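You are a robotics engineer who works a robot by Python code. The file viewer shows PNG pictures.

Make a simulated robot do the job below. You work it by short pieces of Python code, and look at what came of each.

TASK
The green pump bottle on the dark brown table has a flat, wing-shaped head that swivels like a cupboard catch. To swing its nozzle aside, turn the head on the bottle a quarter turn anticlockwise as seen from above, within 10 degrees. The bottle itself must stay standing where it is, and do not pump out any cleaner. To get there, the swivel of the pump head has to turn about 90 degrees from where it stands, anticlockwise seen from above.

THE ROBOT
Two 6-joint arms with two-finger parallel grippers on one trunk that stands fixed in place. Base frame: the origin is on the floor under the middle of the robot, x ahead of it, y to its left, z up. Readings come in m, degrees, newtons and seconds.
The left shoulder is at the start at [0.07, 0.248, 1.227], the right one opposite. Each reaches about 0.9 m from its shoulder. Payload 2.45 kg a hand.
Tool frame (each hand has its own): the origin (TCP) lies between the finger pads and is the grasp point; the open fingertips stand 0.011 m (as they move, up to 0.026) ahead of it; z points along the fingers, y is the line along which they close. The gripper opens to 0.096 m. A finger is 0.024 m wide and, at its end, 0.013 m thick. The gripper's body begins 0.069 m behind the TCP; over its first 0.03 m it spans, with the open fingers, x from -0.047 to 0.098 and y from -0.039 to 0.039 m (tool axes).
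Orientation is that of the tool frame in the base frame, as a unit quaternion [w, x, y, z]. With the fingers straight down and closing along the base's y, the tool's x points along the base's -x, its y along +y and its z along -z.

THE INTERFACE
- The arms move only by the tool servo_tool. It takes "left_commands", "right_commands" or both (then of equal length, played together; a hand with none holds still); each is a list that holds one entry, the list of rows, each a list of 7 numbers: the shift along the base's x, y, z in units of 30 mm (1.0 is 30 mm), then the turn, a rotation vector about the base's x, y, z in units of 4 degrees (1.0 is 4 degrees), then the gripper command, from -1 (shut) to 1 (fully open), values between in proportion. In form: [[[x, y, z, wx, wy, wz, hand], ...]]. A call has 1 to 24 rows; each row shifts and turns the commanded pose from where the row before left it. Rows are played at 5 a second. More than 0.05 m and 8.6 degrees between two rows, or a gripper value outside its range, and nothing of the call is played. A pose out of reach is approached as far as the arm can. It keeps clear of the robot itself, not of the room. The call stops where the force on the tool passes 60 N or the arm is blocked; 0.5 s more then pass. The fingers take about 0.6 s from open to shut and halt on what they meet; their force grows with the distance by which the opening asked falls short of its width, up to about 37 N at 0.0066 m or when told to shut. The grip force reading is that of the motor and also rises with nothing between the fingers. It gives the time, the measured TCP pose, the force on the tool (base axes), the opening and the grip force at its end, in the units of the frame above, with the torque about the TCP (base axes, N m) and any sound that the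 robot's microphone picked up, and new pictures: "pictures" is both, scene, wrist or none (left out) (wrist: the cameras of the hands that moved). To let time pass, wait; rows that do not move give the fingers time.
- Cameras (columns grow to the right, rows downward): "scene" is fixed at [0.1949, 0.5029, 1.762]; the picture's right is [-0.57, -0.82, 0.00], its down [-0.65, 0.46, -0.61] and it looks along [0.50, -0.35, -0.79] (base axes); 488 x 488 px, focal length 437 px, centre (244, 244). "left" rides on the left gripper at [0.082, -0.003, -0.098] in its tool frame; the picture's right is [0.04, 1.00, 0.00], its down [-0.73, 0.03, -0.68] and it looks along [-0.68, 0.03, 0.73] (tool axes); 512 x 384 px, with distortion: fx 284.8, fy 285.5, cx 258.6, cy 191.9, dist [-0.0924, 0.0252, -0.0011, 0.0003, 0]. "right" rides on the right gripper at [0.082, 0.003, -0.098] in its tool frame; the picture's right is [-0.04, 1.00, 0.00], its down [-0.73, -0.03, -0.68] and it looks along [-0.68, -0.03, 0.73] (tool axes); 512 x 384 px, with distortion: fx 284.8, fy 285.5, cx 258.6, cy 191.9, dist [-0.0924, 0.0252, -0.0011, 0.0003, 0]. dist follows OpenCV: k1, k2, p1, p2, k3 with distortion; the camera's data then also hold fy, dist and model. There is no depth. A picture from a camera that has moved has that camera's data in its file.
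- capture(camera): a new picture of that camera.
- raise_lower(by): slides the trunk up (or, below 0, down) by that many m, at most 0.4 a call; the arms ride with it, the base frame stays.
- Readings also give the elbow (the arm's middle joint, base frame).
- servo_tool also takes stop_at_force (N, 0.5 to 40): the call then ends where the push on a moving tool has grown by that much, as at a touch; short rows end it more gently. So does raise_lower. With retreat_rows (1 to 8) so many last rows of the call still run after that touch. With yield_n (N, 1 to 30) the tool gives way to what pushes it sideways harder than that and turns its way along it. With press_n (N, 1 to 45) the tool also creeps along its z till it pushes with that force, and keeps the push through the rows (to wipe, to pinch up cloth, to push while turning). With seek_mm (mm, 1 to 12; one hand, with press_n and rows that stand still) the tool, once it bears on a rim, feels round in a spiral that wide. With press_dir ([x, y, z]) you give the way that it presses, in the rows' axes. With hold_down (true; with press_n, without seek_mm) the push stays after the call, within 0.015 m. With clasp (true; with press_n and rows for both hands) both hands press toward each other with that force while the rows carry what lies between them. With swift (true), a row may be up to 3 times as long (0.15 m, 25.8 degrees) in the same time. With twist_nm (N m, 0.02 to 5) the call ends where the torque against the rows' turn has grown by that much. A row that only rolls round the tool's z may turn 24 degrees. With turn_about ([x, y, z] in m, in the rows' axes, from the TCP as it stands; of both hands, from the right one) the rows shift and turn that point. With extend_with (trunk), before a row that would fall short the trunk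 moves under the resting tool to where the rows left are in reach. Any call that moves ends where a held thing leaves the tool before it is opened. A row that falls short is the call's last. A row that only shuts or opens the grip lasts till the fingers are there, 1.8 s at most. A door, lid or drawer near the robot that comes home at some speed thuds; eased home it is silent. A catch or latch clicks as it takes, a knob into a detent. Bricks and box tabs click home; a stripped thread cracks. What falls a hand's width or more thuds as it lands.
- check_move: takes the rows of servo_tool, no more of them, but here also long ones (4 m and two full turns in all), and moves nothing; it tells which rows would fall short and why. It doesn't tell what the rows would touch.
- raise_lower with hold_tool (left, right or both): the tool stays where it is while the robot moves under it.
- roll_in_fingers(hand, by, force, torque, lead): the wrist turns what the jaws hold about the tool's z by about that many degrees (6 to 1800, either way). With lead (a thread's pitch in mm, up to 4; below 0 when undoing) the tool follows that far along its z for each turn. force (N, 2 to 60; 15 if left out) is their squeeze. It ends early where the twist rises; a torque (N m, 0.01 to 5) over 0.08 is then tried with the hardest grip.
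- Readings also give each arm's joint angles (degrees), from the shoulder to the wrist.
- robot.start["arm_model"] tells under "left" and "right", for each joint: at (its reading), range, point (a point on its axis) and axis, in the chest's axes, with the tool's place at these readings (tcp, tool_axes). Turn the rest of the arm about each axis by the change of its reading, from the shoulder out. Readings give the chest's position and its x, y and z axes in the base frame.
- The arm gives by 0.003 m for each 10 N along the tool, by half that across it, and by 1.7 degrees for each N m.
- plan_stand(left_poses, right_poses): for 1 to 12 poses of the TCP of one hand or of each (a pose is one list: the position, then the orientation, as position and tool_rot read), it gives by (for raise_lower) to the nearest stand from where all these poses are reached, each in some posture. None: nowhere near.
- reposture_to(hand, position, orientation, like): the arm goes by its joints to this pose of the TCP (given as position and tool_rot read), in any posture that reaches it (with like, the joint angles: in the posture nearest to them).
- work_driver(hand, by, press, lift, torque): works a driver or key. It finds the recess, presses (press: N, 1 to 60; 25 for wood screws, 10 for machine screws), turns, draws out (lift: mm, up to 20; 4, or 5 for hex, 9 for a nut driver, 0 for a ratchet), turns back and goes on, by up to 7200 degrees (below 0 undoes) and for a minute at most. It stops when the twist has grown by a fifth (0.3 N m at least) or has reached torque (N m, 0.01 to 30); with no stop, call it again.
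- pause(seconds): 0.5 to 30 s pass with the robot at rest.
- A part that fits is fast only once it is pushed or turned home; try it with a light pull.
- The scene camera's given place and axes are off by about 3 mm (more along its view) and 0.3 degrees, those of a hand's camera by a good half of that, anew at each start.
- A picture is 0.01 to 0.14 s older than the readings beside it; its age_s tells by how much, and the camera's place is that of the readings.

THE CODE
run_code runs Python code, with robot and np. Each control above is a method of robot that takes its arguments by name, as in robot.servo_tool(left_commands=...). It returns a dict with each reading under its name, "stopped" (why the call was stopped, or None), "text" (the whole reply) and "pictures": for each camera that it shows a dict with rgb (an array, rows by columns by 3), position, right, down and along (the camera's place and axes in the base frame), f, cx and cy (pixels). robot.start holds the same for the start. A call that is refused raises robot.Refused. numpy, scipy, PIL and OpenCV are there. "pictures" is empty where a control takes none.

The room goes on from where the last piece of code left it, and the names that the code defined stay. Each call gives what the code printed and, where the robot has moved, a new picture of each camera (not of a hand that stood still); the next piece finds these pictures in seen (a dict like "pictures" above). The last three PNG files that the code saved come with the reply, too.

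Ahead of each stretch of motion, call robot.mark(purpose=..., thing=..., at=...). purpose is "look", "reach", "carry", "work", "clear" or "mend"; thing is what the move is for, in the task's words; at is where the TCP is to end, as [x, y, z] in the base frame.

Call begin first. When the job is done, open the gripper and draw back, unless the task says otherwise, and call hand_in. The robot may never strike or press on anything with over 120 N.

Request:
begin()

```text
The code runs in /workdir/runs/start0.
t: 0.0
left_position: [0.6798, 0.2477, 1.1873]
left_tool_rot: [0.0, 0.0, 1.0, 0.0]
left_ft_force: [0.0, -0.7, 0.5]
left_ft_torque: [0.02, -0.04, 0.01]
left_width: 0.096
left_grasp_force: 0.0
left_joint angles: [132.7, 0.0, 0.0, 59.7, 0.0, -72.6, 0.0]
left_elbow: [0.3667, 0.2469, 1.4577]
right_position: [0.5638, -0.2481, 1.189]
right_tool_rot: [0.0, 0.001, 1.0, 0.0]
right_ft_force: [-0.3, 0.7, -0.9]
right_ft_torque: [0.01, 0.02, -0.01]
right_width: 0.0963
right_grasp_force: 0.0
right_joint angles: [151.0, 0.0, 0.0, 93.8, 0.0, -57.0, 0.0]
right_elbow: [0.279, -0.2506, 1.5425]
trunk travel left (down, up): [-0.711, 0.129]
chest position: [0.0049, 0.0006, 1.2265]
chest axes: [[1.0, 0.0, -0.0043], [0.0, 1.0, 0.0], [0.0043, 0.0, 1.0]]
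at 0 s; pictures: scene, right, left
```

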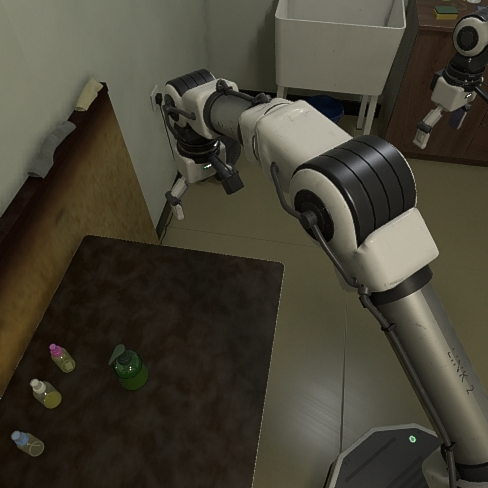

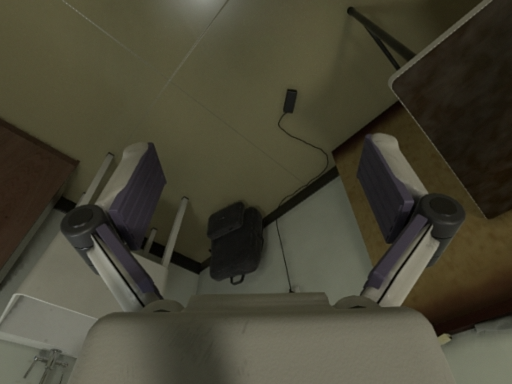

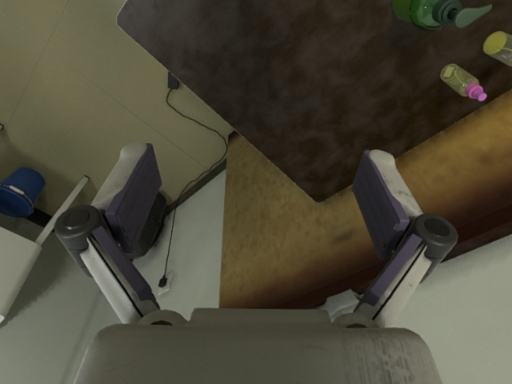

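```python
from PIL import Image
import cv2
S=robot.start
print(S.keys())
for k,p in S['pictures'].items():
    print(k,{a:b for a,b in p.items() if a!='rgb'})
print(S['arm_model'])
def crop(p,box,sc,name,gamma=0.7):
    im=p['rgb'][box[1]:box[3],box[0]:box[2]]
    im=(255*(im/255.)**gamma).astype(np.uint8)
    im=cv2.resize(im,None,fx=sc,fy=sc,interpolation=cv2.INTER_CUBIC)
    Image.fromarray(im).save(name)
crop(S['pictures']['scene'],(90,325,170,405),10,'a.png')
crop(S['pictures']['left'],(380,0,512,110),7,'b.png')
crop(S['pictures']['scene'],(0,0,488,488),2,'c.png')
```

```text
dict_keys(['stopped', 'text', 't', 'left_position', 'left_tool_rot', 'left_ft_force', 'left_ft_torque', 'left_width', 'left_grasp_force', 'left_joint angles', 'left_elbow', 'right_position', 'right_tool_rot', 'right_ft_force', 'right_ft_torque', 'right_width', 'right_grasp_force', 'right_joint angles', 'right_elbow', 'trunk travel left (down, up)', 'chest position', 'chest axes', 'pictures', 'arm_model'])
scene {'position': array([0.1949, 0.5029, 1.762 ]), 'right': array([-0.5745, -0.8185,  0.    ]), 'down': array([-0.6493,  0.4557, -0.609 ]), 'along': array([ 0.4984, -0.3498, -0.7932]), 'f': 436.6, 'cx': 244.0, 'cy': 244.0, 'age_s': 0.039}
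right {'position': array([ 0.4814, -0.2445,  1.2866]), 'right': array([ 4.120e-02,  9.992e-01, -2.000e-04]), 'down': array([ 0.7343, -0.0302,  0.6781]), 'along': array([ 0.6776, -0.0281, -0.735 ]), 'f': 284.8, 'cx': 258.6, 'cy': 191.9, 'fy': 285.5, 'dist': array([-0.0924,  0.0252, -0.0011,  0.0003,  0.    ]), 'model': 'radial', 'age_s': 0.038}
left {'position': array([0.5983, 0.2447, 1.285 ]), 'right': array([-3.870e-02,  9.992e-01, -5.000e-04]), 'down': array([0.7338, 0.0287, 0.6787]), 'along': array([ 0.6782,  0.026 , -0.7343]), 'f': 284.8, 'cx': 258.6, 'cy': 191.9, 'fy': 285.5, 'dist': array([-0.0924,  0.0252, -0.0011,  0.0003,  0.    ]), 'model': 'radial', 'age_s': 0.046}
{'left': {'at': [132.67, 0.0, 0.0, 59.75, 0.04, -72.63, -0.04], 'range': [[-66.0, 170.0], [-23.0, 147.0], [0.0, 0.0], [2.0, 144.0], [-164.0, 164.0], [-115.0, 115.0], [-172.0, 172.0]], 'point': [[0.0647, 0.1759, 0.0005], [0.0647, 0.2482, 0.0005], [0.1472, 0.2482, 0.0773], [0.361, 0.2482, 0.2337], [0.4653, 0.2482, 0.2346], [0.6679, 0.2482, 0.1733], [0.6684, 0.2482, 0.1183]], 'axis': [[0.0, -1.0, 0.0], [-0.6809, 0.0, 0.7324], [0.0, 0.0, 0.0], [0.0, 1.0, 0.0], [-0.9572, 0.0, 0.2895], [0.0002, -1.0, 0.0007], [-0.0095, 0.0007, 1.0]], 'slides': [False, False, False, False, False, False, False], 'tcp': [0.6698, 0.2481, -0.0333], 'tool_axes': [[-1.0, 0.0005, -0.0095], [0.0005, 1.0, -0.0007], [0.0095, -0.0007, -1.0]]}, 'right': {'at': [151.0, 0.0, 0.0, 93.76, -0.01, -57.04, 0.0], 'range': [[-66.0, 170.0], [-23.0, 147.0], [0.0, 0.0], [2.0, 144.0], [-164.0, 164.0], [-115.0, 115.0], [-172.0, 172.0]], 'point': [[0.0647, -0.176, 0.0005], [0.0647, -0.2483, 0.0005], [0.1189, -0.2483, 0.0994], [0.2726, -0.2483, 0.3151], [0.3733, -0.2483, 0.2877], [0.5517, -0.2483, 0.1739], [0.5521, -0.2483, 0.1189]], 'axis': [[0.0, -1.0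, 0.0], [0.8767, 0.0, -0.481], [0.0, 0.0, 0.0], [0.0, 1.0, 0.0001], [0.8432, 0.0, -0.5375], [0.0, -1.0, 0.0], [0.0078, 0.0, -1.0]], 'slides': [False, False, False, False, False, False, False], 'tcp': [0.5533, -0.2483, -0.0327], 'tool_axes': [[-1.0, 0.0, -0.0078], [0.0, 1.0, 0.0], [0.0078, 0.0, -1.0]]}}
at 0 s; pictures: a.png, b.png, c.png
```

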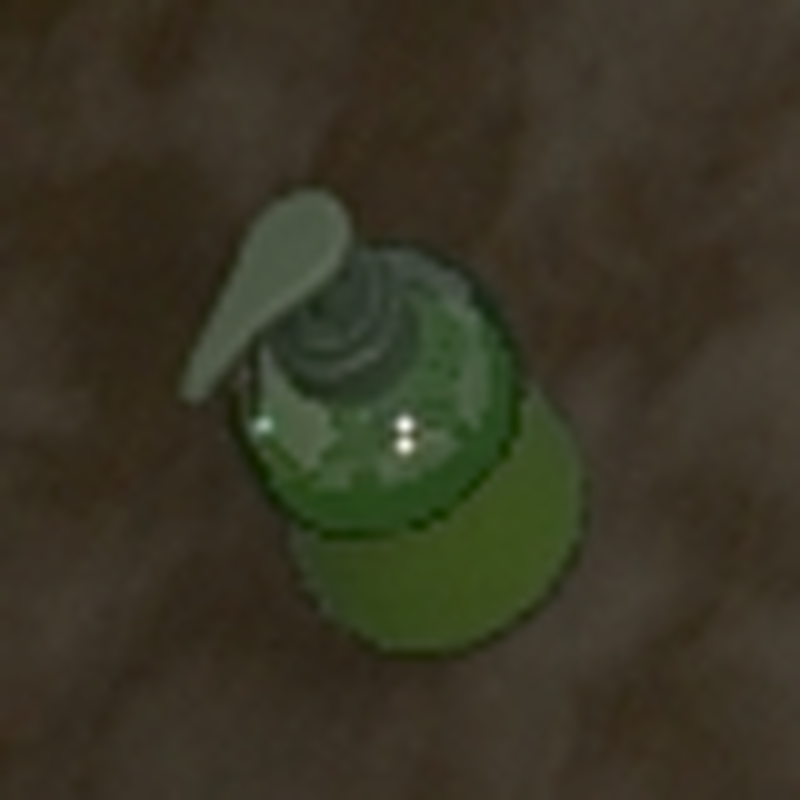

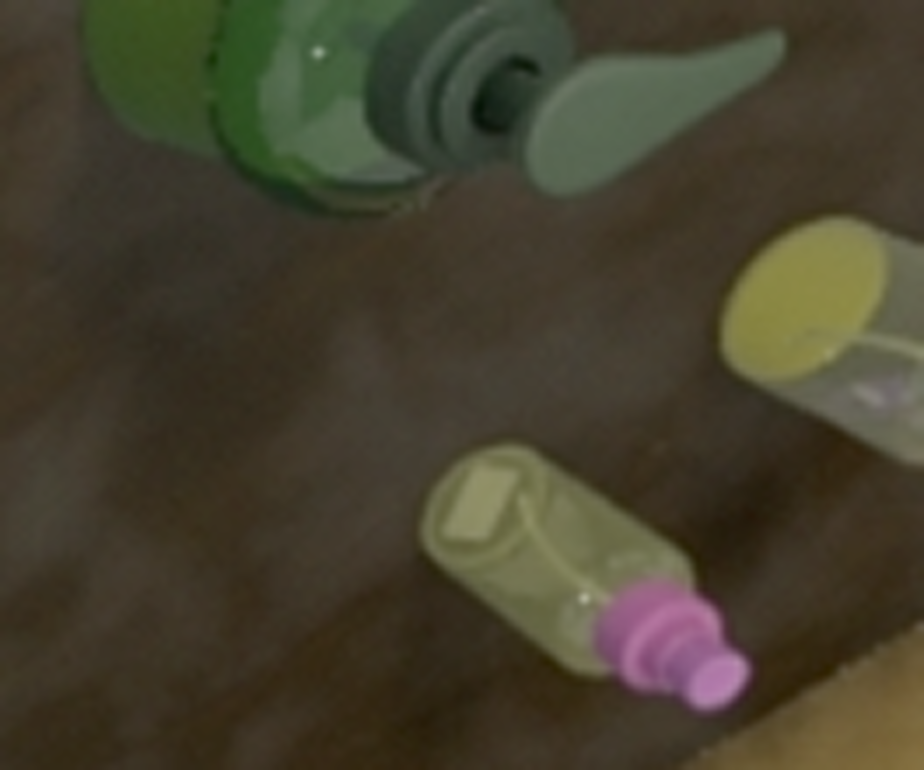

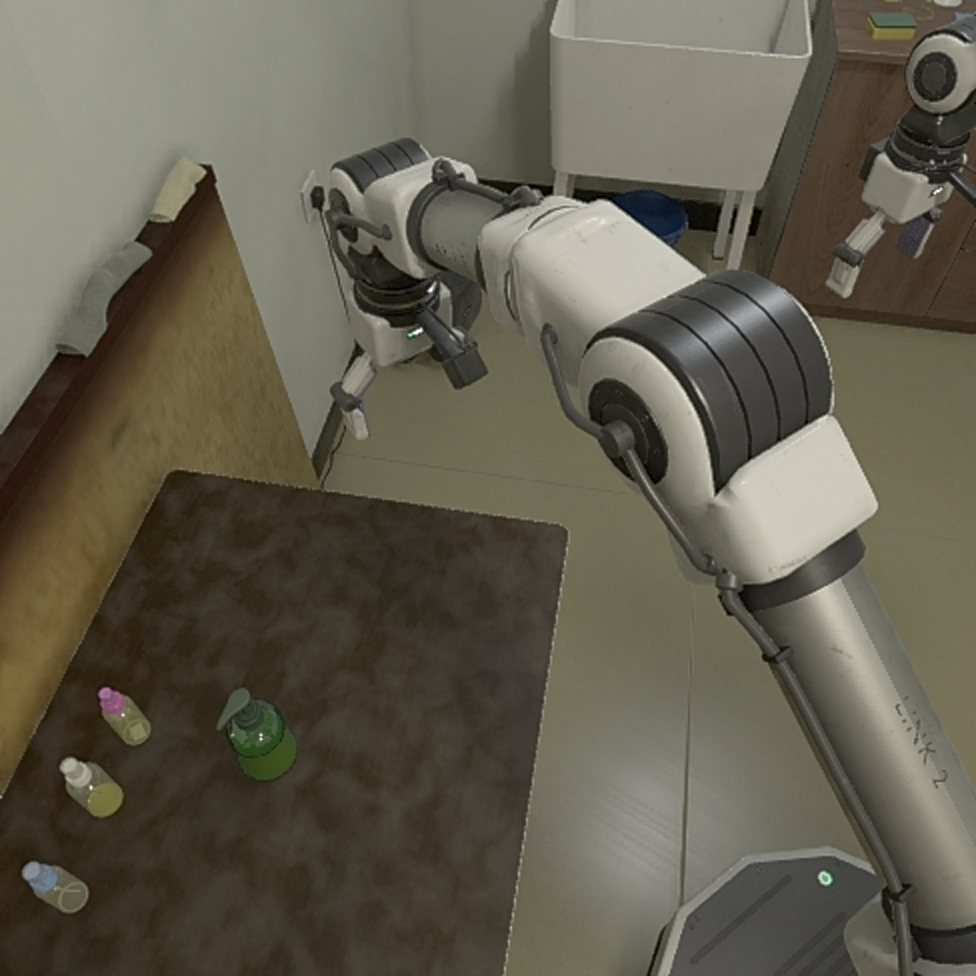

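```python
def ray(p,u,v):
    if 'dist' in p:
        K=np.array([[p['f'],0,p['cx']],[0,p['fy'],p['cy']],[0,0,1]])
        x,y=cv2.undistortPointsIter(np.array([[[u,v]]],float),K,np.array(p['dist']),None,None,(3,100,1e-9))[0,0]
    else:
        x,y=(u-p['cx'])/p['f'],(v-p['cy'])/p['f']
    d=p['right']*x+p['down']*y+p['along']
    return np.array(p['position']),d/np.linalg.norm(d)
def proj(p,X):
    X=np.atleast_2d(X)-p['position']
    c=np.stack([X@p['right'],X@p['down'],X@p['along']],1)
    K=np.array([[p['f'],0,p['cx']],[0,p.get('fy',p['f']),p['cy']],[0,0,1]])
    return cv2.projectPoints(c,np.zeros(3),np.zeros(3),K,np.array(p.get('dist',np.zeros(5))))[0][:,0]
def tri(*rs):
    A=sum(np.eye(3)-np.outer(d,d) for o,d in rs);b=sum((np.eye(3)-np.outer(d,d))@o for o,d in rs)
    X=np.linalg.solve(A,b)
    return X.round(4),[round(float(np.linalg.norm(np.cross(X-o,d))),4) for o,d in rs]
def onz(r,z):
    o,d=r;return (o+d*(z-o[2])/d[2]).round(4)
sc0,l0,r0=[S['pictures'][k] for k in('scene','left','right')]
print('head',tri(ray(sc0,120.7,348.5),ray(l0,380+590/7,125/7)))
print('tip',tri(ray(sc0,109,364.5),ray(l0,380+778/7,45/7)))
print('pink top',tri(ray(sc0,52.5,346.5),ray(l0,380+718/7,682/7)))
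print('table corner',tri(ray(sc0,284,263),ray(l0,116,20),ray(r0,389,82)))
print('table corner2',tri(ray(sc0,85,235),ray(l0,318,203),ray(r0,489,219)))
print('yellow base',tri(ray(sc0,52,399.5),ray(l0,380+805/7,298/7)))
```

```text
head (array([0.6531, 0.4939, 0.9094]), [0.0006, 0.0006])
tip (array([0.6405, 0.5286, 0.8984]), [0.0008, 0.0008])
pink top (array([0.7682, 0.6142, 0.8628]), [0.0009, 0.0009])
table corner (array([0.7065, 0.0027, 0.7453]), [0.0056, 0.0013, 0.0058])
table corner2 (array([1.1257, 0.4241, 0.7484]), [0.004, 0.0018, 0.0057])
yellow base (array([0.7103, 0.6736, 0.7561]), [0.0022, 0.0022])
at 0 s; pictures: none, as the robot has not moved
```

```python
from scipy.spatial.transform import Rotation as Ro
def R_of(q): return Ro.from_quat([q[1],q[2],q[3],q[0]])
def q_of(R):
    q=R.as_quat();return [q[3],q[0],q[1],q[2]]
Rdown=R_of([0,0,1,0])
def Ryaw(a): return Ro.from_euler('z',a,degrees=True)*Rdown
def rows(dp,rv,g0,g1,n):
    t=np.linspace(0,1,n+1);s=(1-np.cos(np.pi*t))/2;ds=np.diff(s)
    return [[*(np.array(dp)*d/0.03).tolist(),*(np.array(rv)*d/4).tolist(),float(g0+(g1-g0)*si)] for d,si in zip(ds,s[1:])]
P=np.array(S['left_position'])
H=np.array([0.653,0.494,0.91])
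A=np.array([0.653,0.494,0.965])
r=robot.check_move(left_commands=[rows(A-P,[0,0,-70],1,0.3,10)+rows([0,0,-0.06],[0,0,0],.3,.3,2)+rows([0,0,0],[0,0,90],.3,.3,8)+rows([0,0,0.1],[0,0,0],.3,.3,2)])
print(r['text'])
print(robot.plan_stand(right_poses=[[0.653,0.494,0.80]+q_of(Ro.from_euler('z',52,degrees=True)*Ro.from_euler('y',90,degrees=True))])['text'])
print('base centre',onz(ray(sc0,90+44,325+52),0.75))
```

```text
every row is in reach
by: None
base centre [0.6554 0.498  0.75  ]
at 0 s; pictures: scene
```

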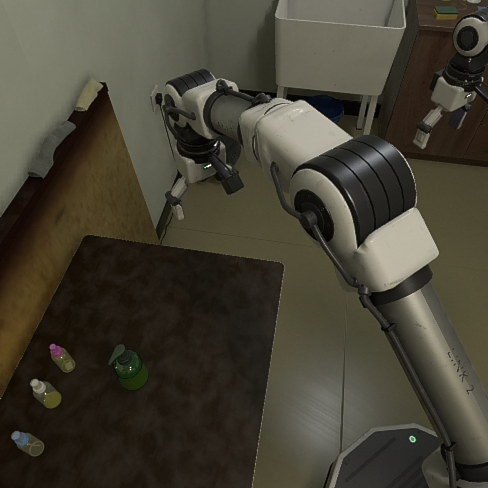

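```python
def avg(cam,n=6):
    ps=[robot.capture(camera=cam)['pictures'][cam] for i in range(n)]
    p=dict(ps[-1]);p['rgb']=np.mean([q['rgb'] for q in ps],0);return p
sc0=avg('scene');l0=avg('left')
robot.mark(purpose='reach',thing='pump head of the green bottle',at=A.tolist())
r=robot.servo_tool(left_commands=[rows(A-P,[0,0,-70],1,0.2,15)])
print(r['text'])
l1=avg('left');sc1=avg('scene')
crop(l1,(130,20,390,280),4,'a.png')
```

```text
t: 4.2
left_position: [0.6518, 0.4957, 0.966]
left_tool_rot: [0.001, 0.574, 0.819, 0.0]
left_ft_force: [0.0, 0.8, 0.2]
left_ft_torque: [-0.01, -0.02, 0.02]
left_width: 0.0589
left_grasp_force: 0.1
left_joint angles: [114.1, 26.0, 0.0, 58.9, -12.6, -53.4, -86.5]
left_elbow: [0.3923, 0.4149, 1.3345]
right_position: [0.564, -0.2458, 1.1908]
right_tool_rot: [0.0, 0.001, 1.0, -0.001]
right_ft_force: [-0.4, 0.8, -0.3]
right_ft_torque: [0.01, 0.01, -0.01]
right_width: 0.0963
right_grasp_force: 0.1
right_joint angles: [151.0, 0.0, 0.0, 93.7, -0.1, -57.2, 0.0]
right_elbow: [0.2787, -0.2493, 1.541]
left joints allow a turn about the tool's z of: [80.0, -260.0]
trunk travel left (down, up): [-0.711, 0.129]
chest position: [0.0061, 0.0012, 1.2273]
chest axes: [[1.0, 0.0, -0.0042], [0.0, 1.0, -0.001], [0.0042, 0.001, 1.0]]
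at 4 s; pictures: scene, left, a.png
```

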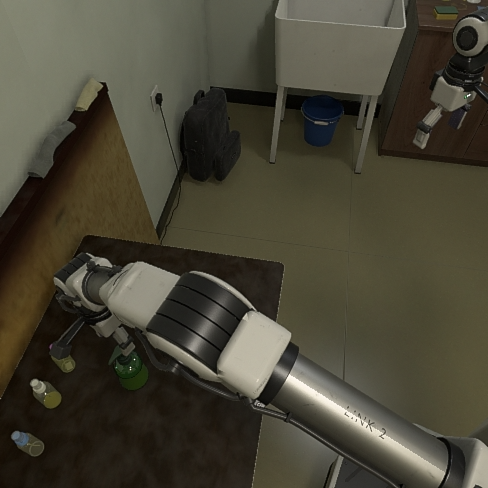

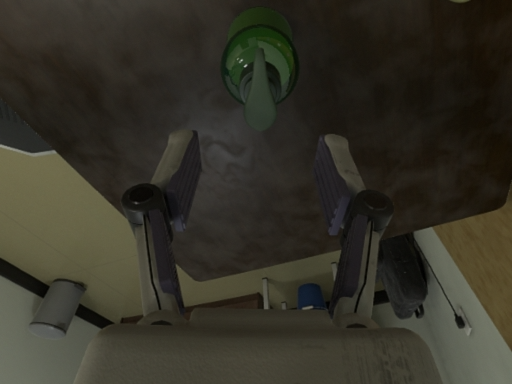

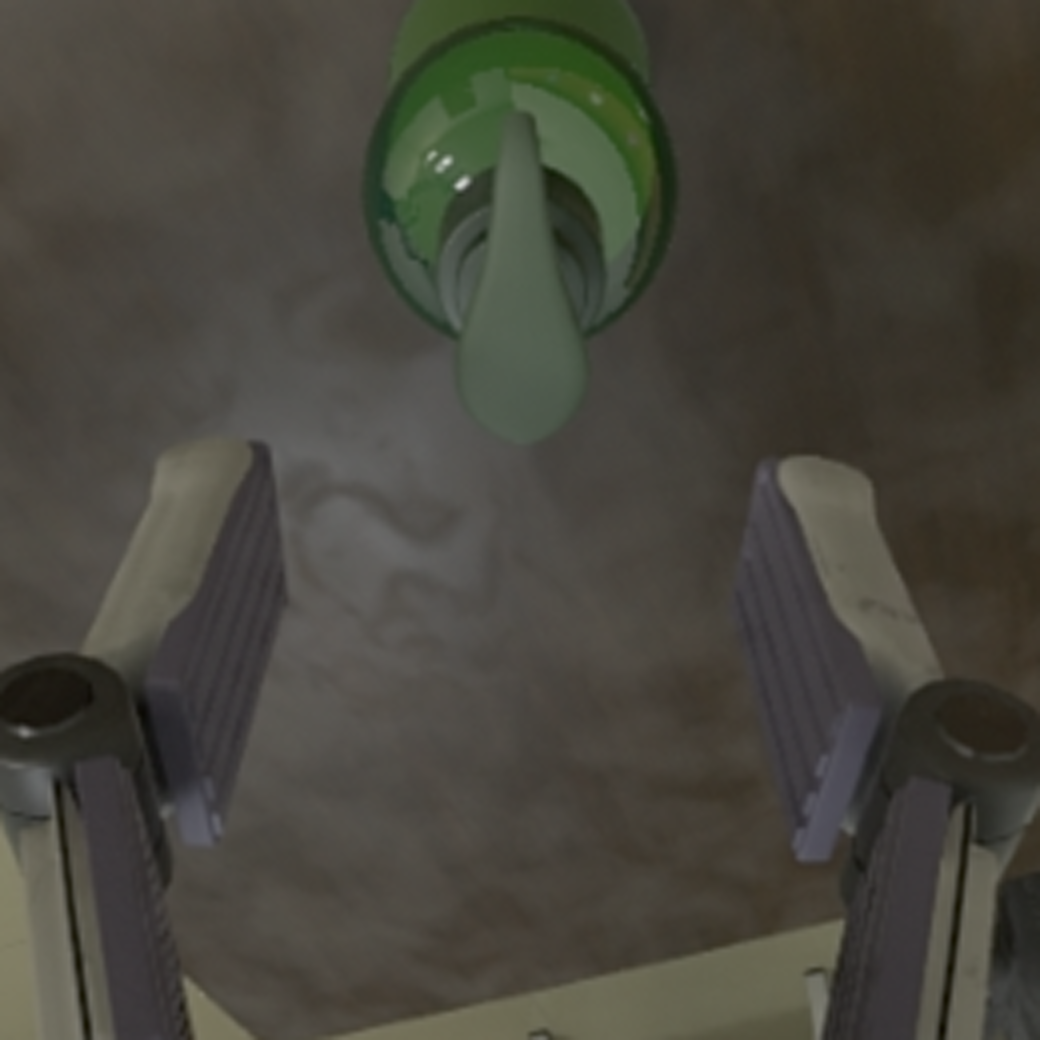

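```python
print({a:b for a,b in l1.items() if a!='rgb'})
print('head',tri(ray(sc0,120.7,348.5),ray(l0,380+590/7,125/7),ray(l1,130+522/4,20+372/4)))
print('tip',tri(ray(sc0,109,364.5),ray(l0,380+778/7,45/7),ray(l1,130+521/4,20+116/4)))
def over(p,box,sc,name,circs):
    im=p['rgb'][box[1]:box[3],box[0]:box[2]]
    im=np.clip(255*(im/170.)**0.7,0,255).astype(np.uint8)
    im=cv2.resize(im,None,fx=sc,fy=sc,interpolation=cv2.INTER_CUBIC)
    t=np.linspace(0,2*np.pi,40)
    for (x,y,z,rr) in circs:
        uv=proj(p,np.stack([x+rr*np.cos(t),y+rr*np.sin(t),z+0*t],1))
        for u,v in uv: cv2.circle(im,(int((u-box[0])*sc),int((v-box[1])*sc)),1,(255,0,0),-1)
    Image.fromarray(im).save(name)
cx,cy=0.653,0.494
cs=[(cx,cy,0.909,0.0095),(cx,cy,0.88,0.014),(cx,cy,0.865,0.015),(cx,cy,0.75,0.032)]
over(l1,(200,0,320,140),7,'a.png',cs);over(l0,(385,0,500,45),9,'b.png',cs);over(sc0,(100,335,160,400),14,'c.png',cs)
```

```text
{'position': array([0.6225, 0.5713, 1.0645]), 'right': array([ 9.263e-01,  3.768e-01, -2.000e-04]), 'down': array([ 0.2759, -0.6782,  0.6812]), 'along': array([ 0.2565, -0.6311, -0.7321]), 'f': 284.8, 'cx': 258.6, 'cy': 191.9, 'fy': 285.5, 'dist': array([-0.0924,  0.0252, -0.0011,  0.0003,  0.    ]), 'model': 'radial', 'age_s': 0.023}
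head (array([0.654 , 0.4951, 0.907 ]), [0.0012, 0.0011, 0.0009])
tip (array([0.6406, 0.5284, 0.8988]), [0.0007, 0.0009, 0.0005])
at 4 s; pictures: a.png, b.png, c.png
```

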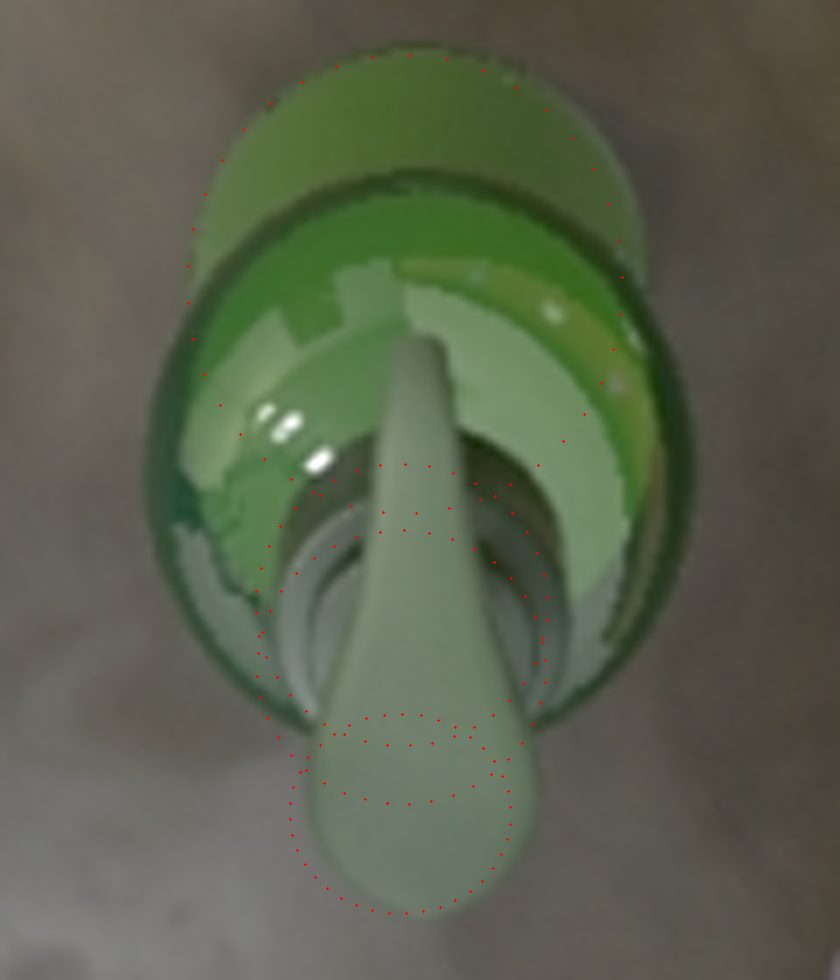

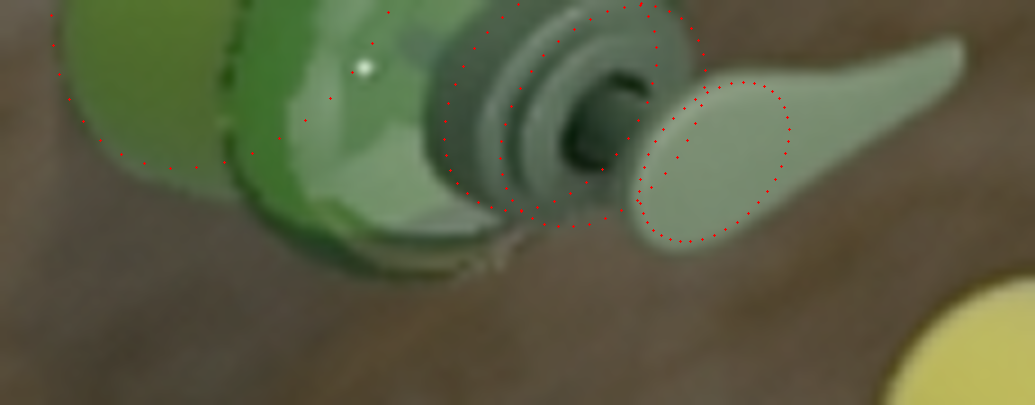

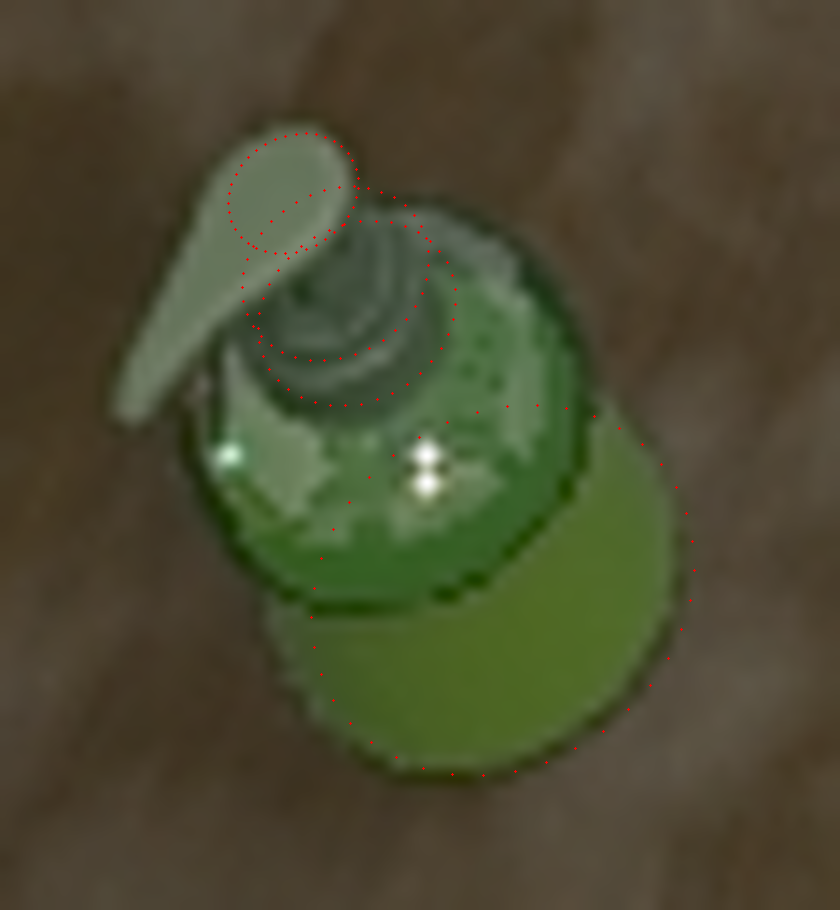

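```python
print('inner ring',tri(ray(sc0,100+328/14,335+283/14),ray(l0,385+612/9,120/9),ray(l1,200+425/7,655/7)))
print('outer ring',tri(ray(sc0,100+335/14,335+297/14),ray(l0,385+585/9,108/9),ray(l1,200+424/7,632/7)))
def enh(p,box,sc,name):
    im=p['rgb'][box[1]:box[3],box[0]:box[2]].astype(np.float32)
    im=cv2.resize(im,None,fx=sc,fy=sc,interpolation=cv2.INTER_CUBIC)
    b=cv2.GaussianBlur(im,(0,0),sc*4)
    Image.fromarray(np.clip(60+b+5*(im-b),0,255).astype(np.uint8)).save(name)
enh(l1,(210,0,310,110),9,'a.png');enh(sc0,(100,335,160,400),14,'b.png');enh(sc1,(100,335,160,400),14,'c.png')
Pn=np.array(r['left_position']);Rn=R_of(r['left_tool_rot'])
for z in (0.02,0.022,0.024):
    print(z,proj(l1,Pn+Rn.apply([[0.012,-0.0295,z],[0.012,0.0295,z],[-0.012,-0.0295,z],[-0.012,0.0295,z]])).round(1).tolist())
print([(130+a/4,20+b/4) for a,b in[(268,445),(760,462),(288,598),(735,598)]])
```

```text
inner ring (array([0.6536, 0.496 , 0.8786]), [0.0007, 0.0005, 0.001])
outer ring (array([0.6537, 0.4957, 0.8721]), [0.0002, 0.0009, 0.001])
0.02 [[194.3, 126.0], [318.7, 130.2], [199.3, 166.4], [310.7, 169.8]]
0.022 [[195.0, 123.9], [318.1, 128.1], [199.9, 164.1], [310.2, 167.5]]
0.024 [[195.8, 121.8], [317.4, 126.0], [200.5, 161.8], [309.8, 165.2]]
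[(197.0, 131.25), (320.0, 135.5), (202.0, 169.5), (313.75, 169.5)]
at 4 s; pictures: a.png, b.png, c.png
```

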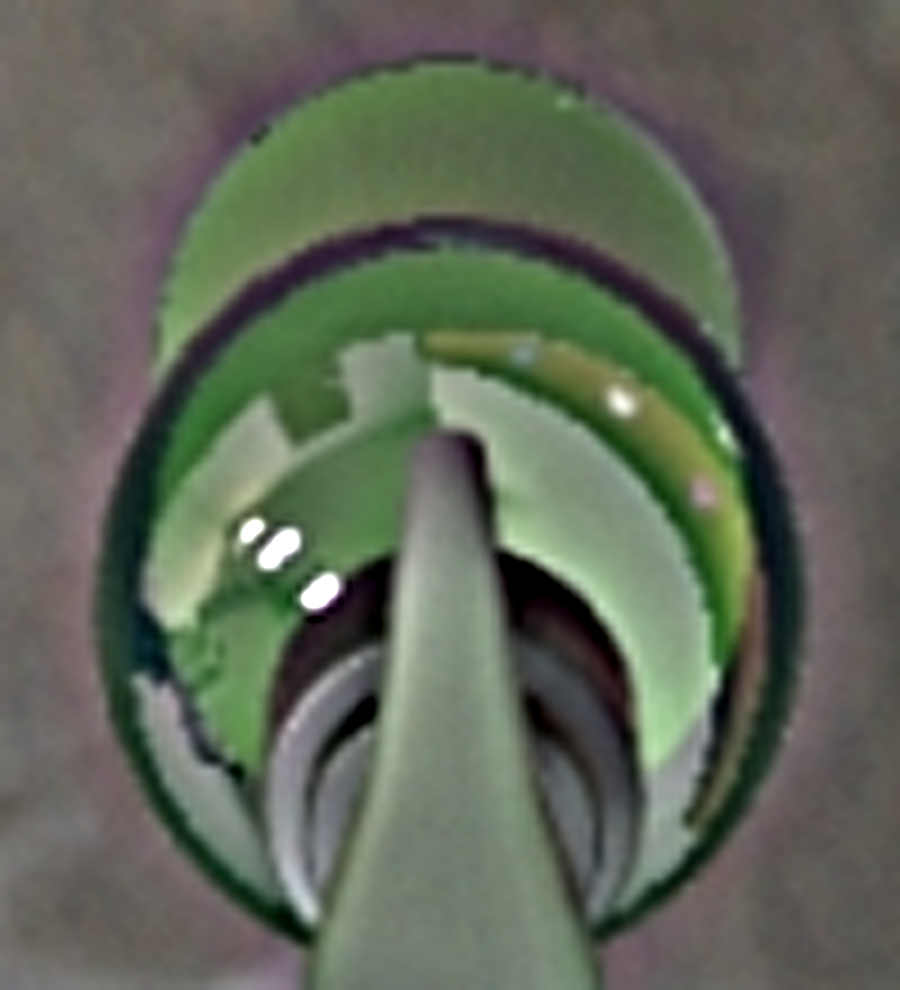

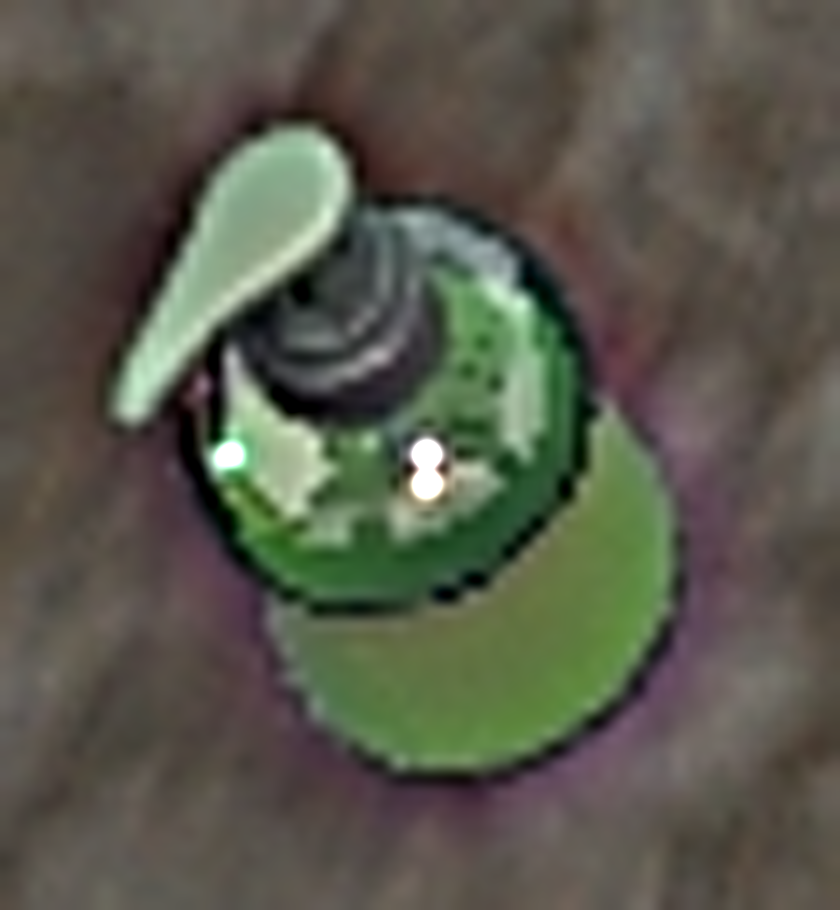

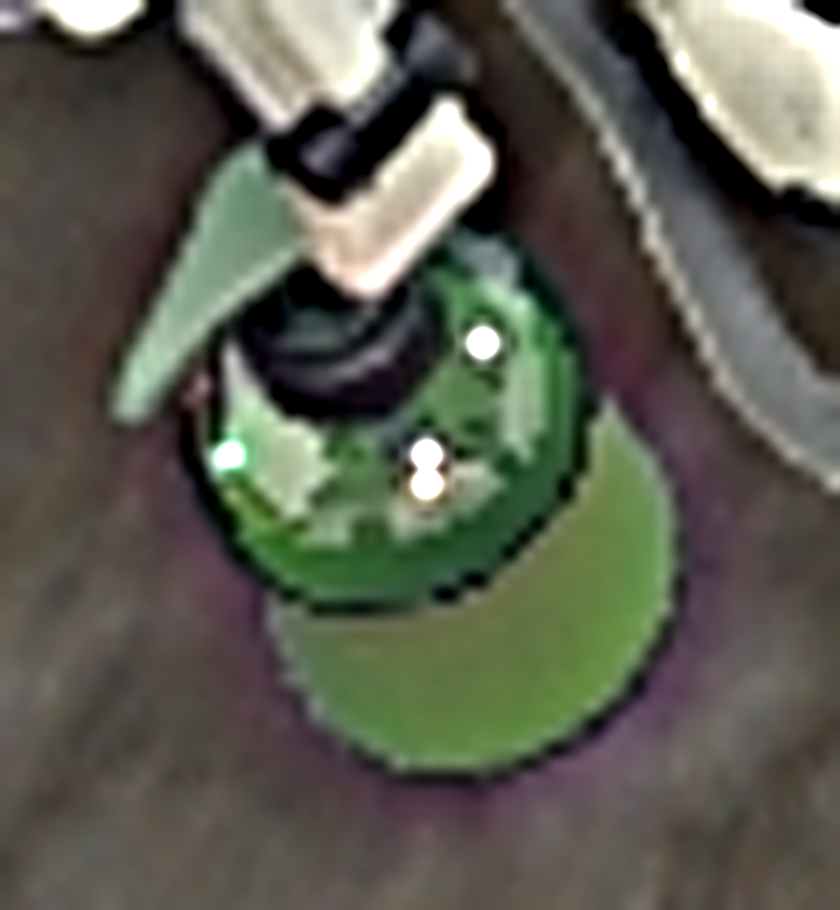

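```python
G=np.array([0.6534,0.4956,0.917])
robot.mark(purpose='reach',thing='pump head of the green bottle',at=G.tolist())
r=robot.servo_tool(left_commands=[rows(G-Pn,[0,0,2],0.2,-0.3,7)])
print(r['text'])
l2=avg('left');sc2=avg('scene')
Pn=np.array(r['left_position']);Rn=R_of(r['left_tool_rot'])
over(l2,(170,50,350,230),5,'a.png',[(0.6537,0.4958,0.907,0.0098),(0.6537,0.4958,0.8721,0.0145)])
crop(sc2,(80,310,170,400),10,'b.png')
```

```text
t: 6.0
left_position: [0.6531, 0.4946, 0.9167]
left_tool_rot: [-0.002, 0.561, 0.828, -0.002]
left_ft_force: [0.7, 0.9, 0.4]
left_ft_torque: [-0.01, 0.02, -0.02]
left_width: 0.0344
left_grasp_force: 0.1
left_joint angles: [107.7, 25.2, 0.0, 55.9, -9.6, -50.7, -86.2]
left_elbow: [0.4038, 0.4096, 1.2996]
right_position: [0.5641, -0.2457, 1.1907]
right_tool_rot: [0.0, 0.001, 1.0, -0.001]
right_ft_force: [0.2, 0.5, -0.8]
right_ft_torque: [-0.02, 0.01, 0.03]
right_width: 0.0963
right_grasp_force: 0.2
right_joint angles: [151.0, 0.0, 0.0, 93.7, 0.0, -57.2, 0.0]
right_elbow: [0.2778, -0.2492, 1.5402]
left joints allow a turn about the tool's z of: [80.0, -250.0]
trunk travel left (down, up): [-0.711, 0.129]
chest position: [0.0063, 0.0012, 1.2273]
chest axes: [[1.0, 0.0, -0.0044], [0.0, 1.0, -0.001], [0.0044, 0.001, 1.0]]
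at 6 s; pictures: scene, left, a.png, b.png
```

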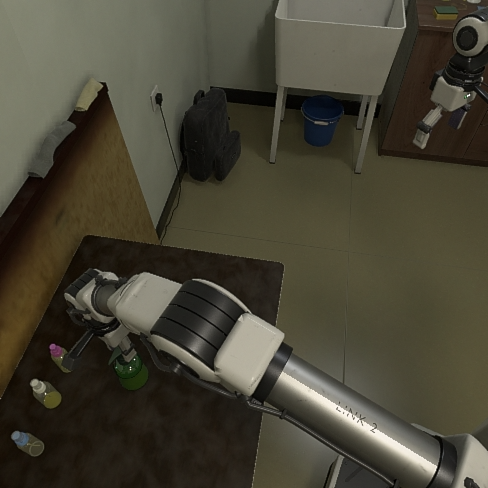

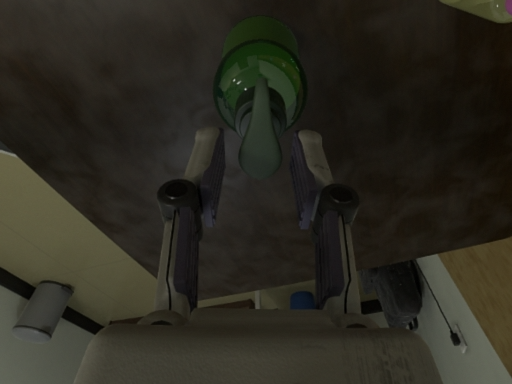

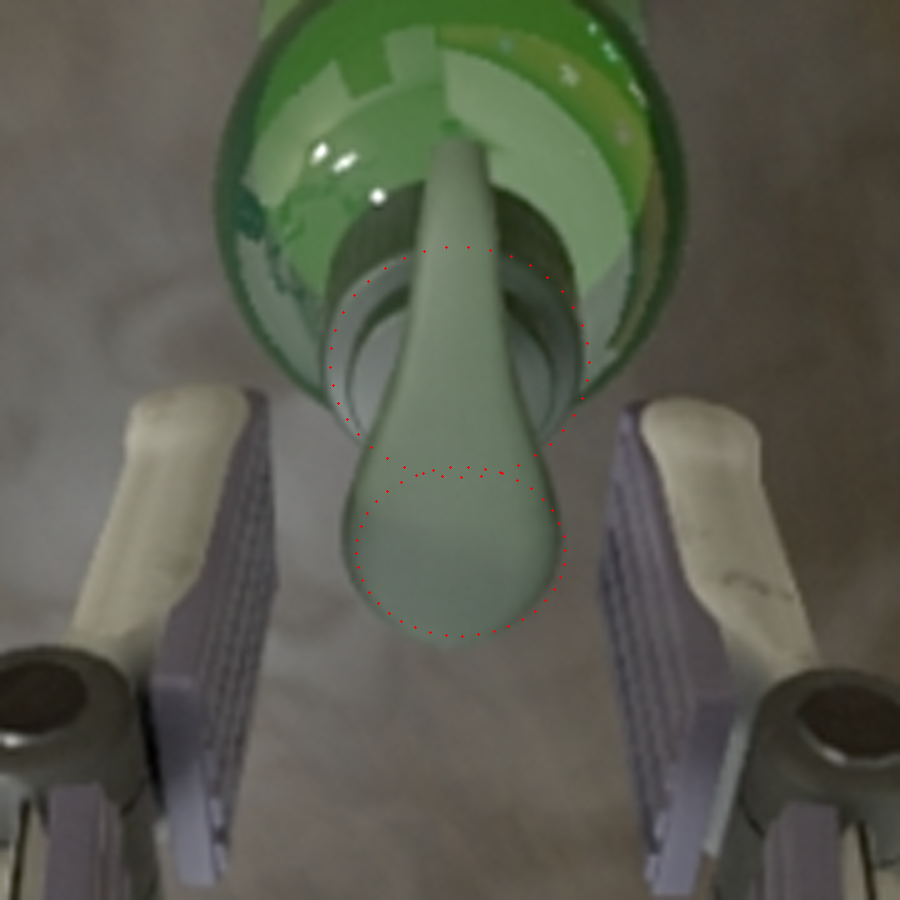

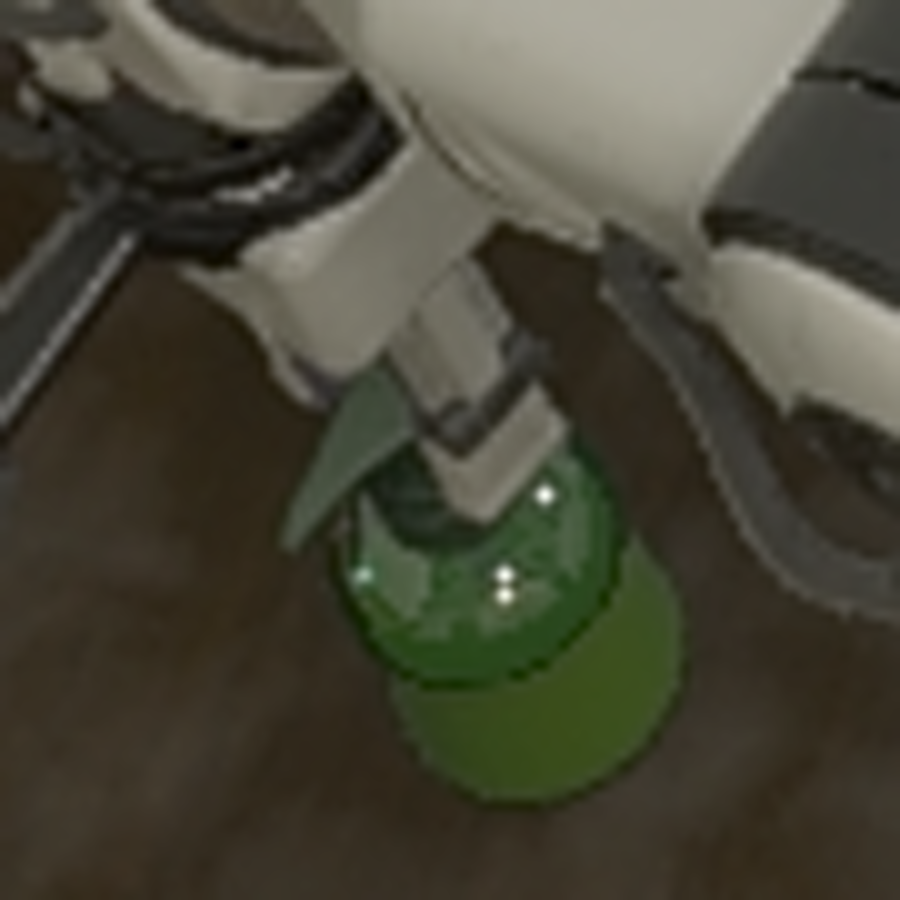

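```python
d=np.array([0.0008,0.0010,0])
robot.mark(purpose='reach',thing='pump head of the green bottle',at=(Pn+d).tolist())
rw=rows(d,[0,0,0],-0.3,-0.48,2)+[[0,0,0,0,0,0,g] for g in(-0.56,-0.63,-0.68,-0.68)]
r=robot.servo_tool(left_commands=[rw])
print(r['text'])
l3=avg('left',12);sc3=avg('scene',12)
Pn=np.array(r['left_position']);Rn=R_of(r['left_tool_rot'])
over(l3,(170,50,350,230),5,'a.png',[(0.6537,0.4958,0.907,0.0098),(0.6537,0.4958,0.8721,0.0145)])
crop(sc3,(80,310,170,400),10,'b.png')
enh(l3,(205,10,315,140),8,'c.png')
```

```text
t: 8.1
left_position: [0.6527, 0.495, 0.9175]
left_tool_rot: [0.001, 0.559, 0.829, -0.001]
left_ft_force: [-0.2, -0.3, 0.5]
left_mean force: [-0.14, 0.13, 0.13]
left_ft_torque: [0.05, 0.05, 0.01]
left_width: 0.0208
left_grasp_force: 23.1
left_joint angles: [107.8, 25.3, 0.0, 55.8, -9.4, -50.5, -86.3]
left_elbow: [0.4045, 0.4079, 1.2989]
right_position: [0.5643, -0.2457, 1.1907]
right_tool_rot: [0.0, 0.001, 1.0, -0.001]
right_ft_force: [-0.5, -0.4, -1.0]
right_mean force: [-0.12, -0.15, -0.1]
right_ft_torque: [0.0, -0.01, 0.01]
right_width: 0.0963
right_grasp_force: 0.0
right_joint angles: [151.0, 0.1, 0.0, 93.7, -0.1, -57.2, 0.0]
right_elbow: [0.2778, -0.2492, 1.5402]
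left joints allow a turn about the tool's z of: [80.0, -260.0]
trunk travel left (down, up): [-0.711, 0.129]
chest position: [0.0065, 0.0013, 1.2273]
chest axes: [[1.0, 0.0, -0.0046], [0.0, 1.0, -0.0011], [0.0046, 0.0011, 1.0]]
at 8 s; pictures: scene, left, a.png, b.png, c.png
```

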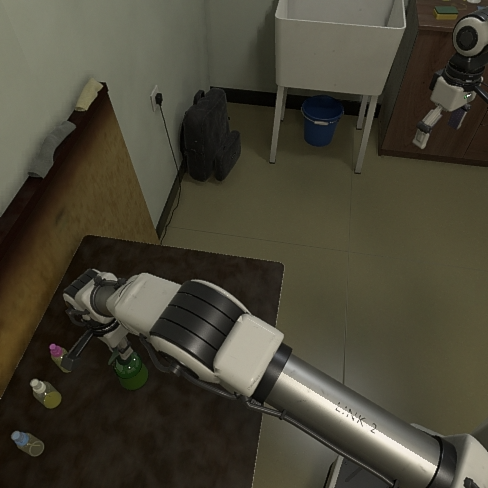

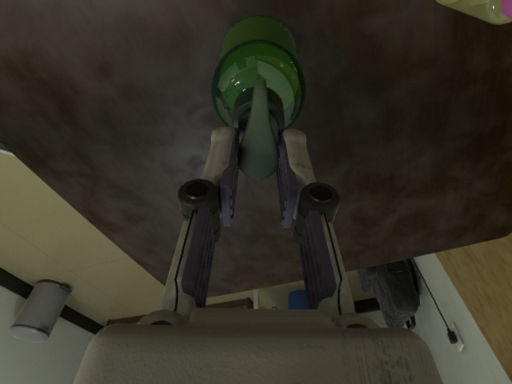

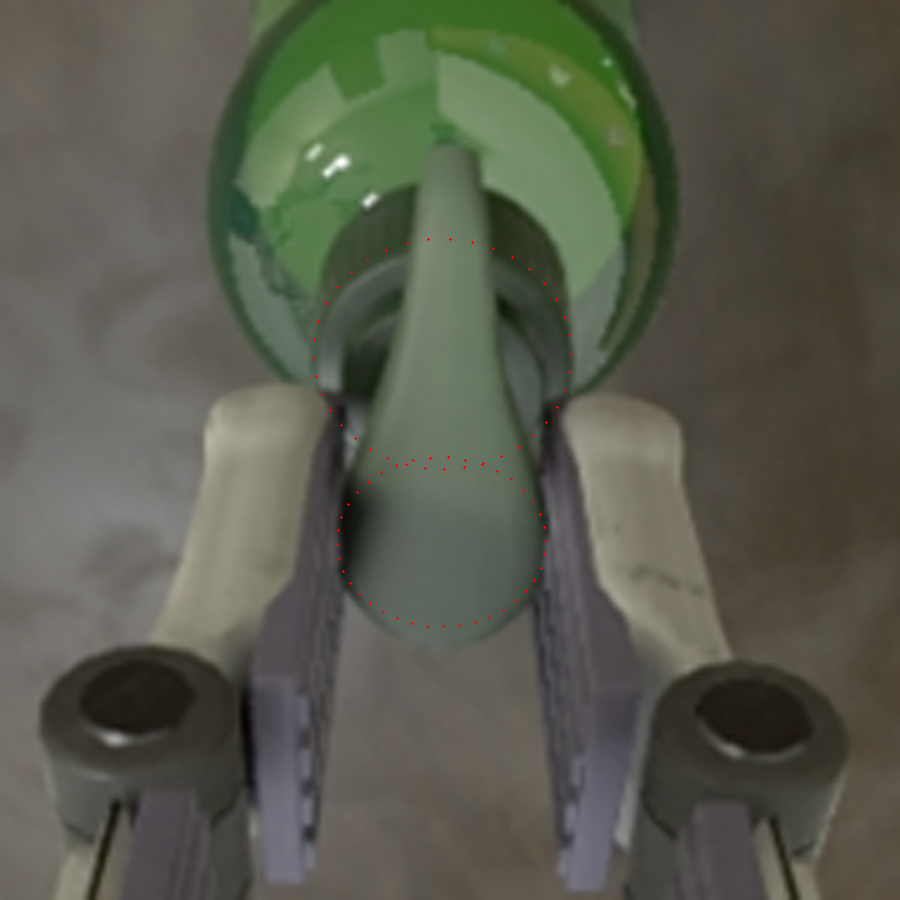

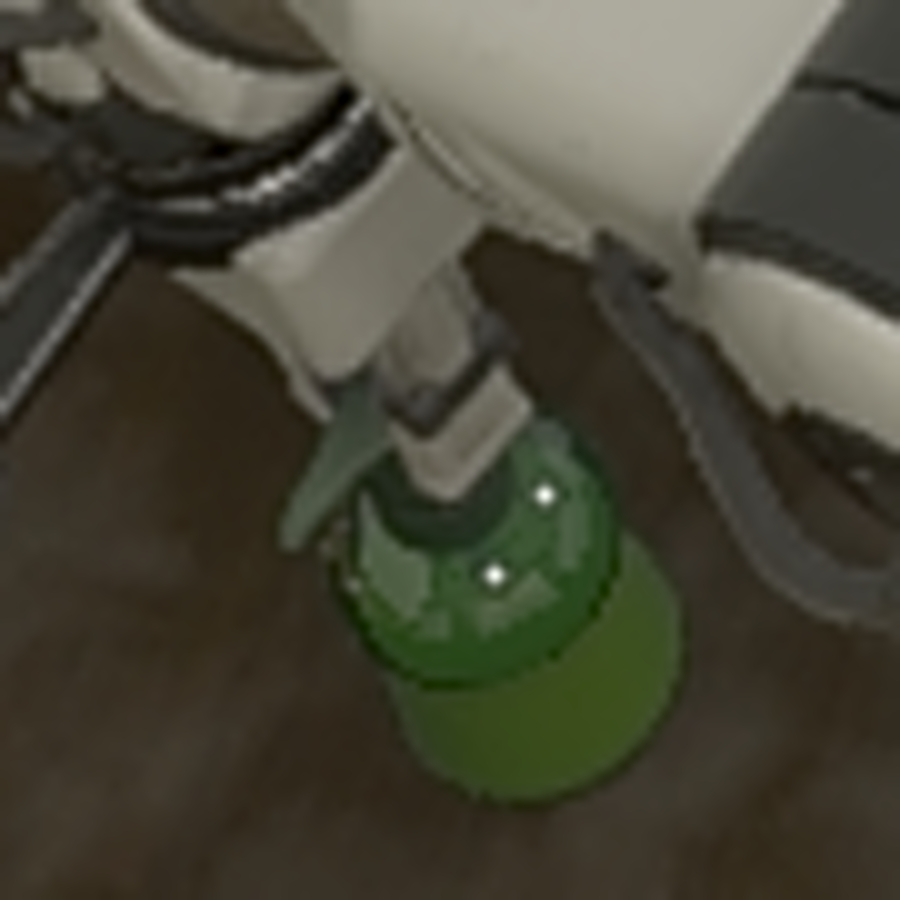

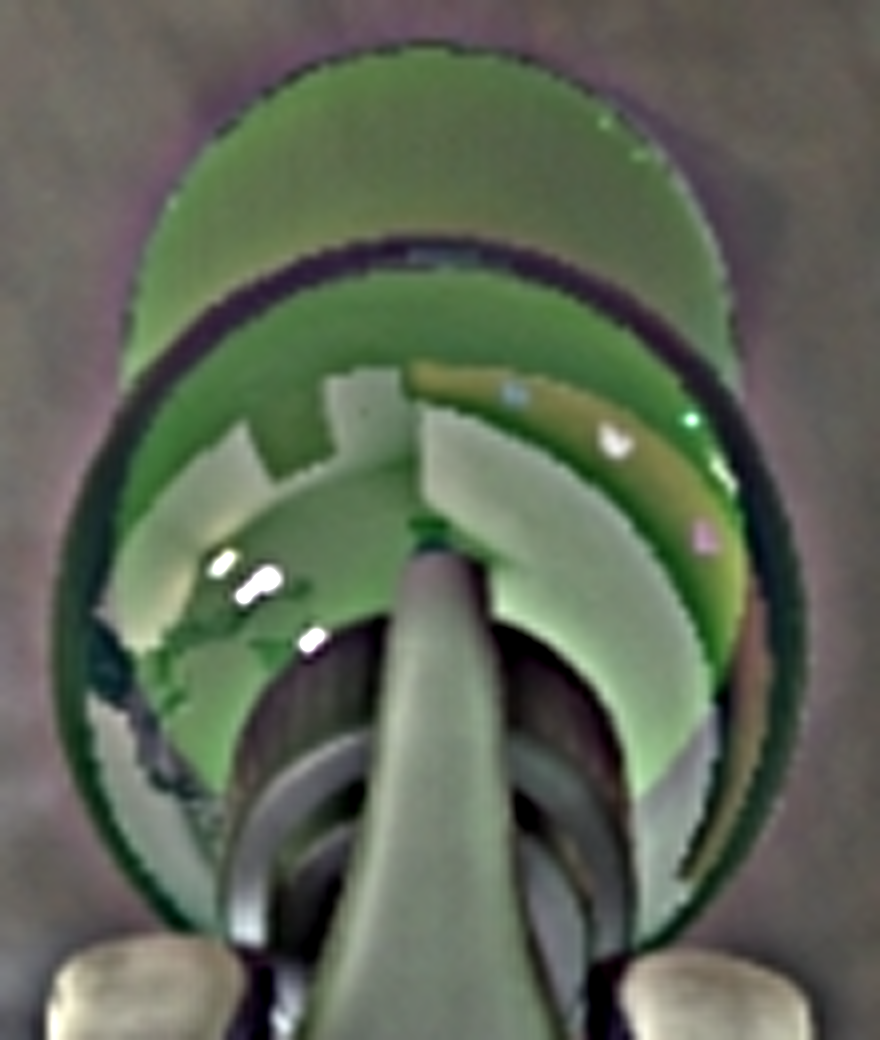

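```python
from scipy.ndimage import map_coordinates,gaussian_filter1d
ang=np.arange(-80,80,0.5)
def unwrap(img,p=l3,c=(0.6540,0.4950),a0=112):
    out=[]
    for z in np.linspace(0.869,0.859,21):
        t=np.radians(ang+a0)
        uv=proj(p,np.stack([c[0]+0.0148*np.cos(t),c[1]+0.0148*np.sin(t),z+0*t],1))-0.5
        out.append(map_coordinates(img.mean(2),[uv[:,1],uv[:,0]],order=3))
    return np.array(out)
l3=avg('left',30)
def show(us,name):
    ims=[]
    for u in us:
        ims+= [np.clip(u*4,0,255),np.clip(128+60*(u-gaussian_filter1d(u,8,axis=1)),0,255)]
    Image.fromarray(cv2.resize(np.vstack(ims).astype(np.uint8),None,fx=4,fy=5)).save(name)
u3=unwrap(l3['rgb']);u2=unwrap(l2['rgb'],l2,(0.6533,0.4954))
show([u2,u3],'a.png')
def collar(p):
    im=p['rgb'][80:125,228:290].mean(2).astype(np.float32)
    return np.clip((cv2.resize(im,None,fx=14,fy=14,interpolation=cv2.INTER_CUBIC)-10)*9,0,255).astype(np.uint8)
Image.fromarray(collar(l3)).save('b.png')
```

```text
at 8 s; pictures: a.png, b.png
```

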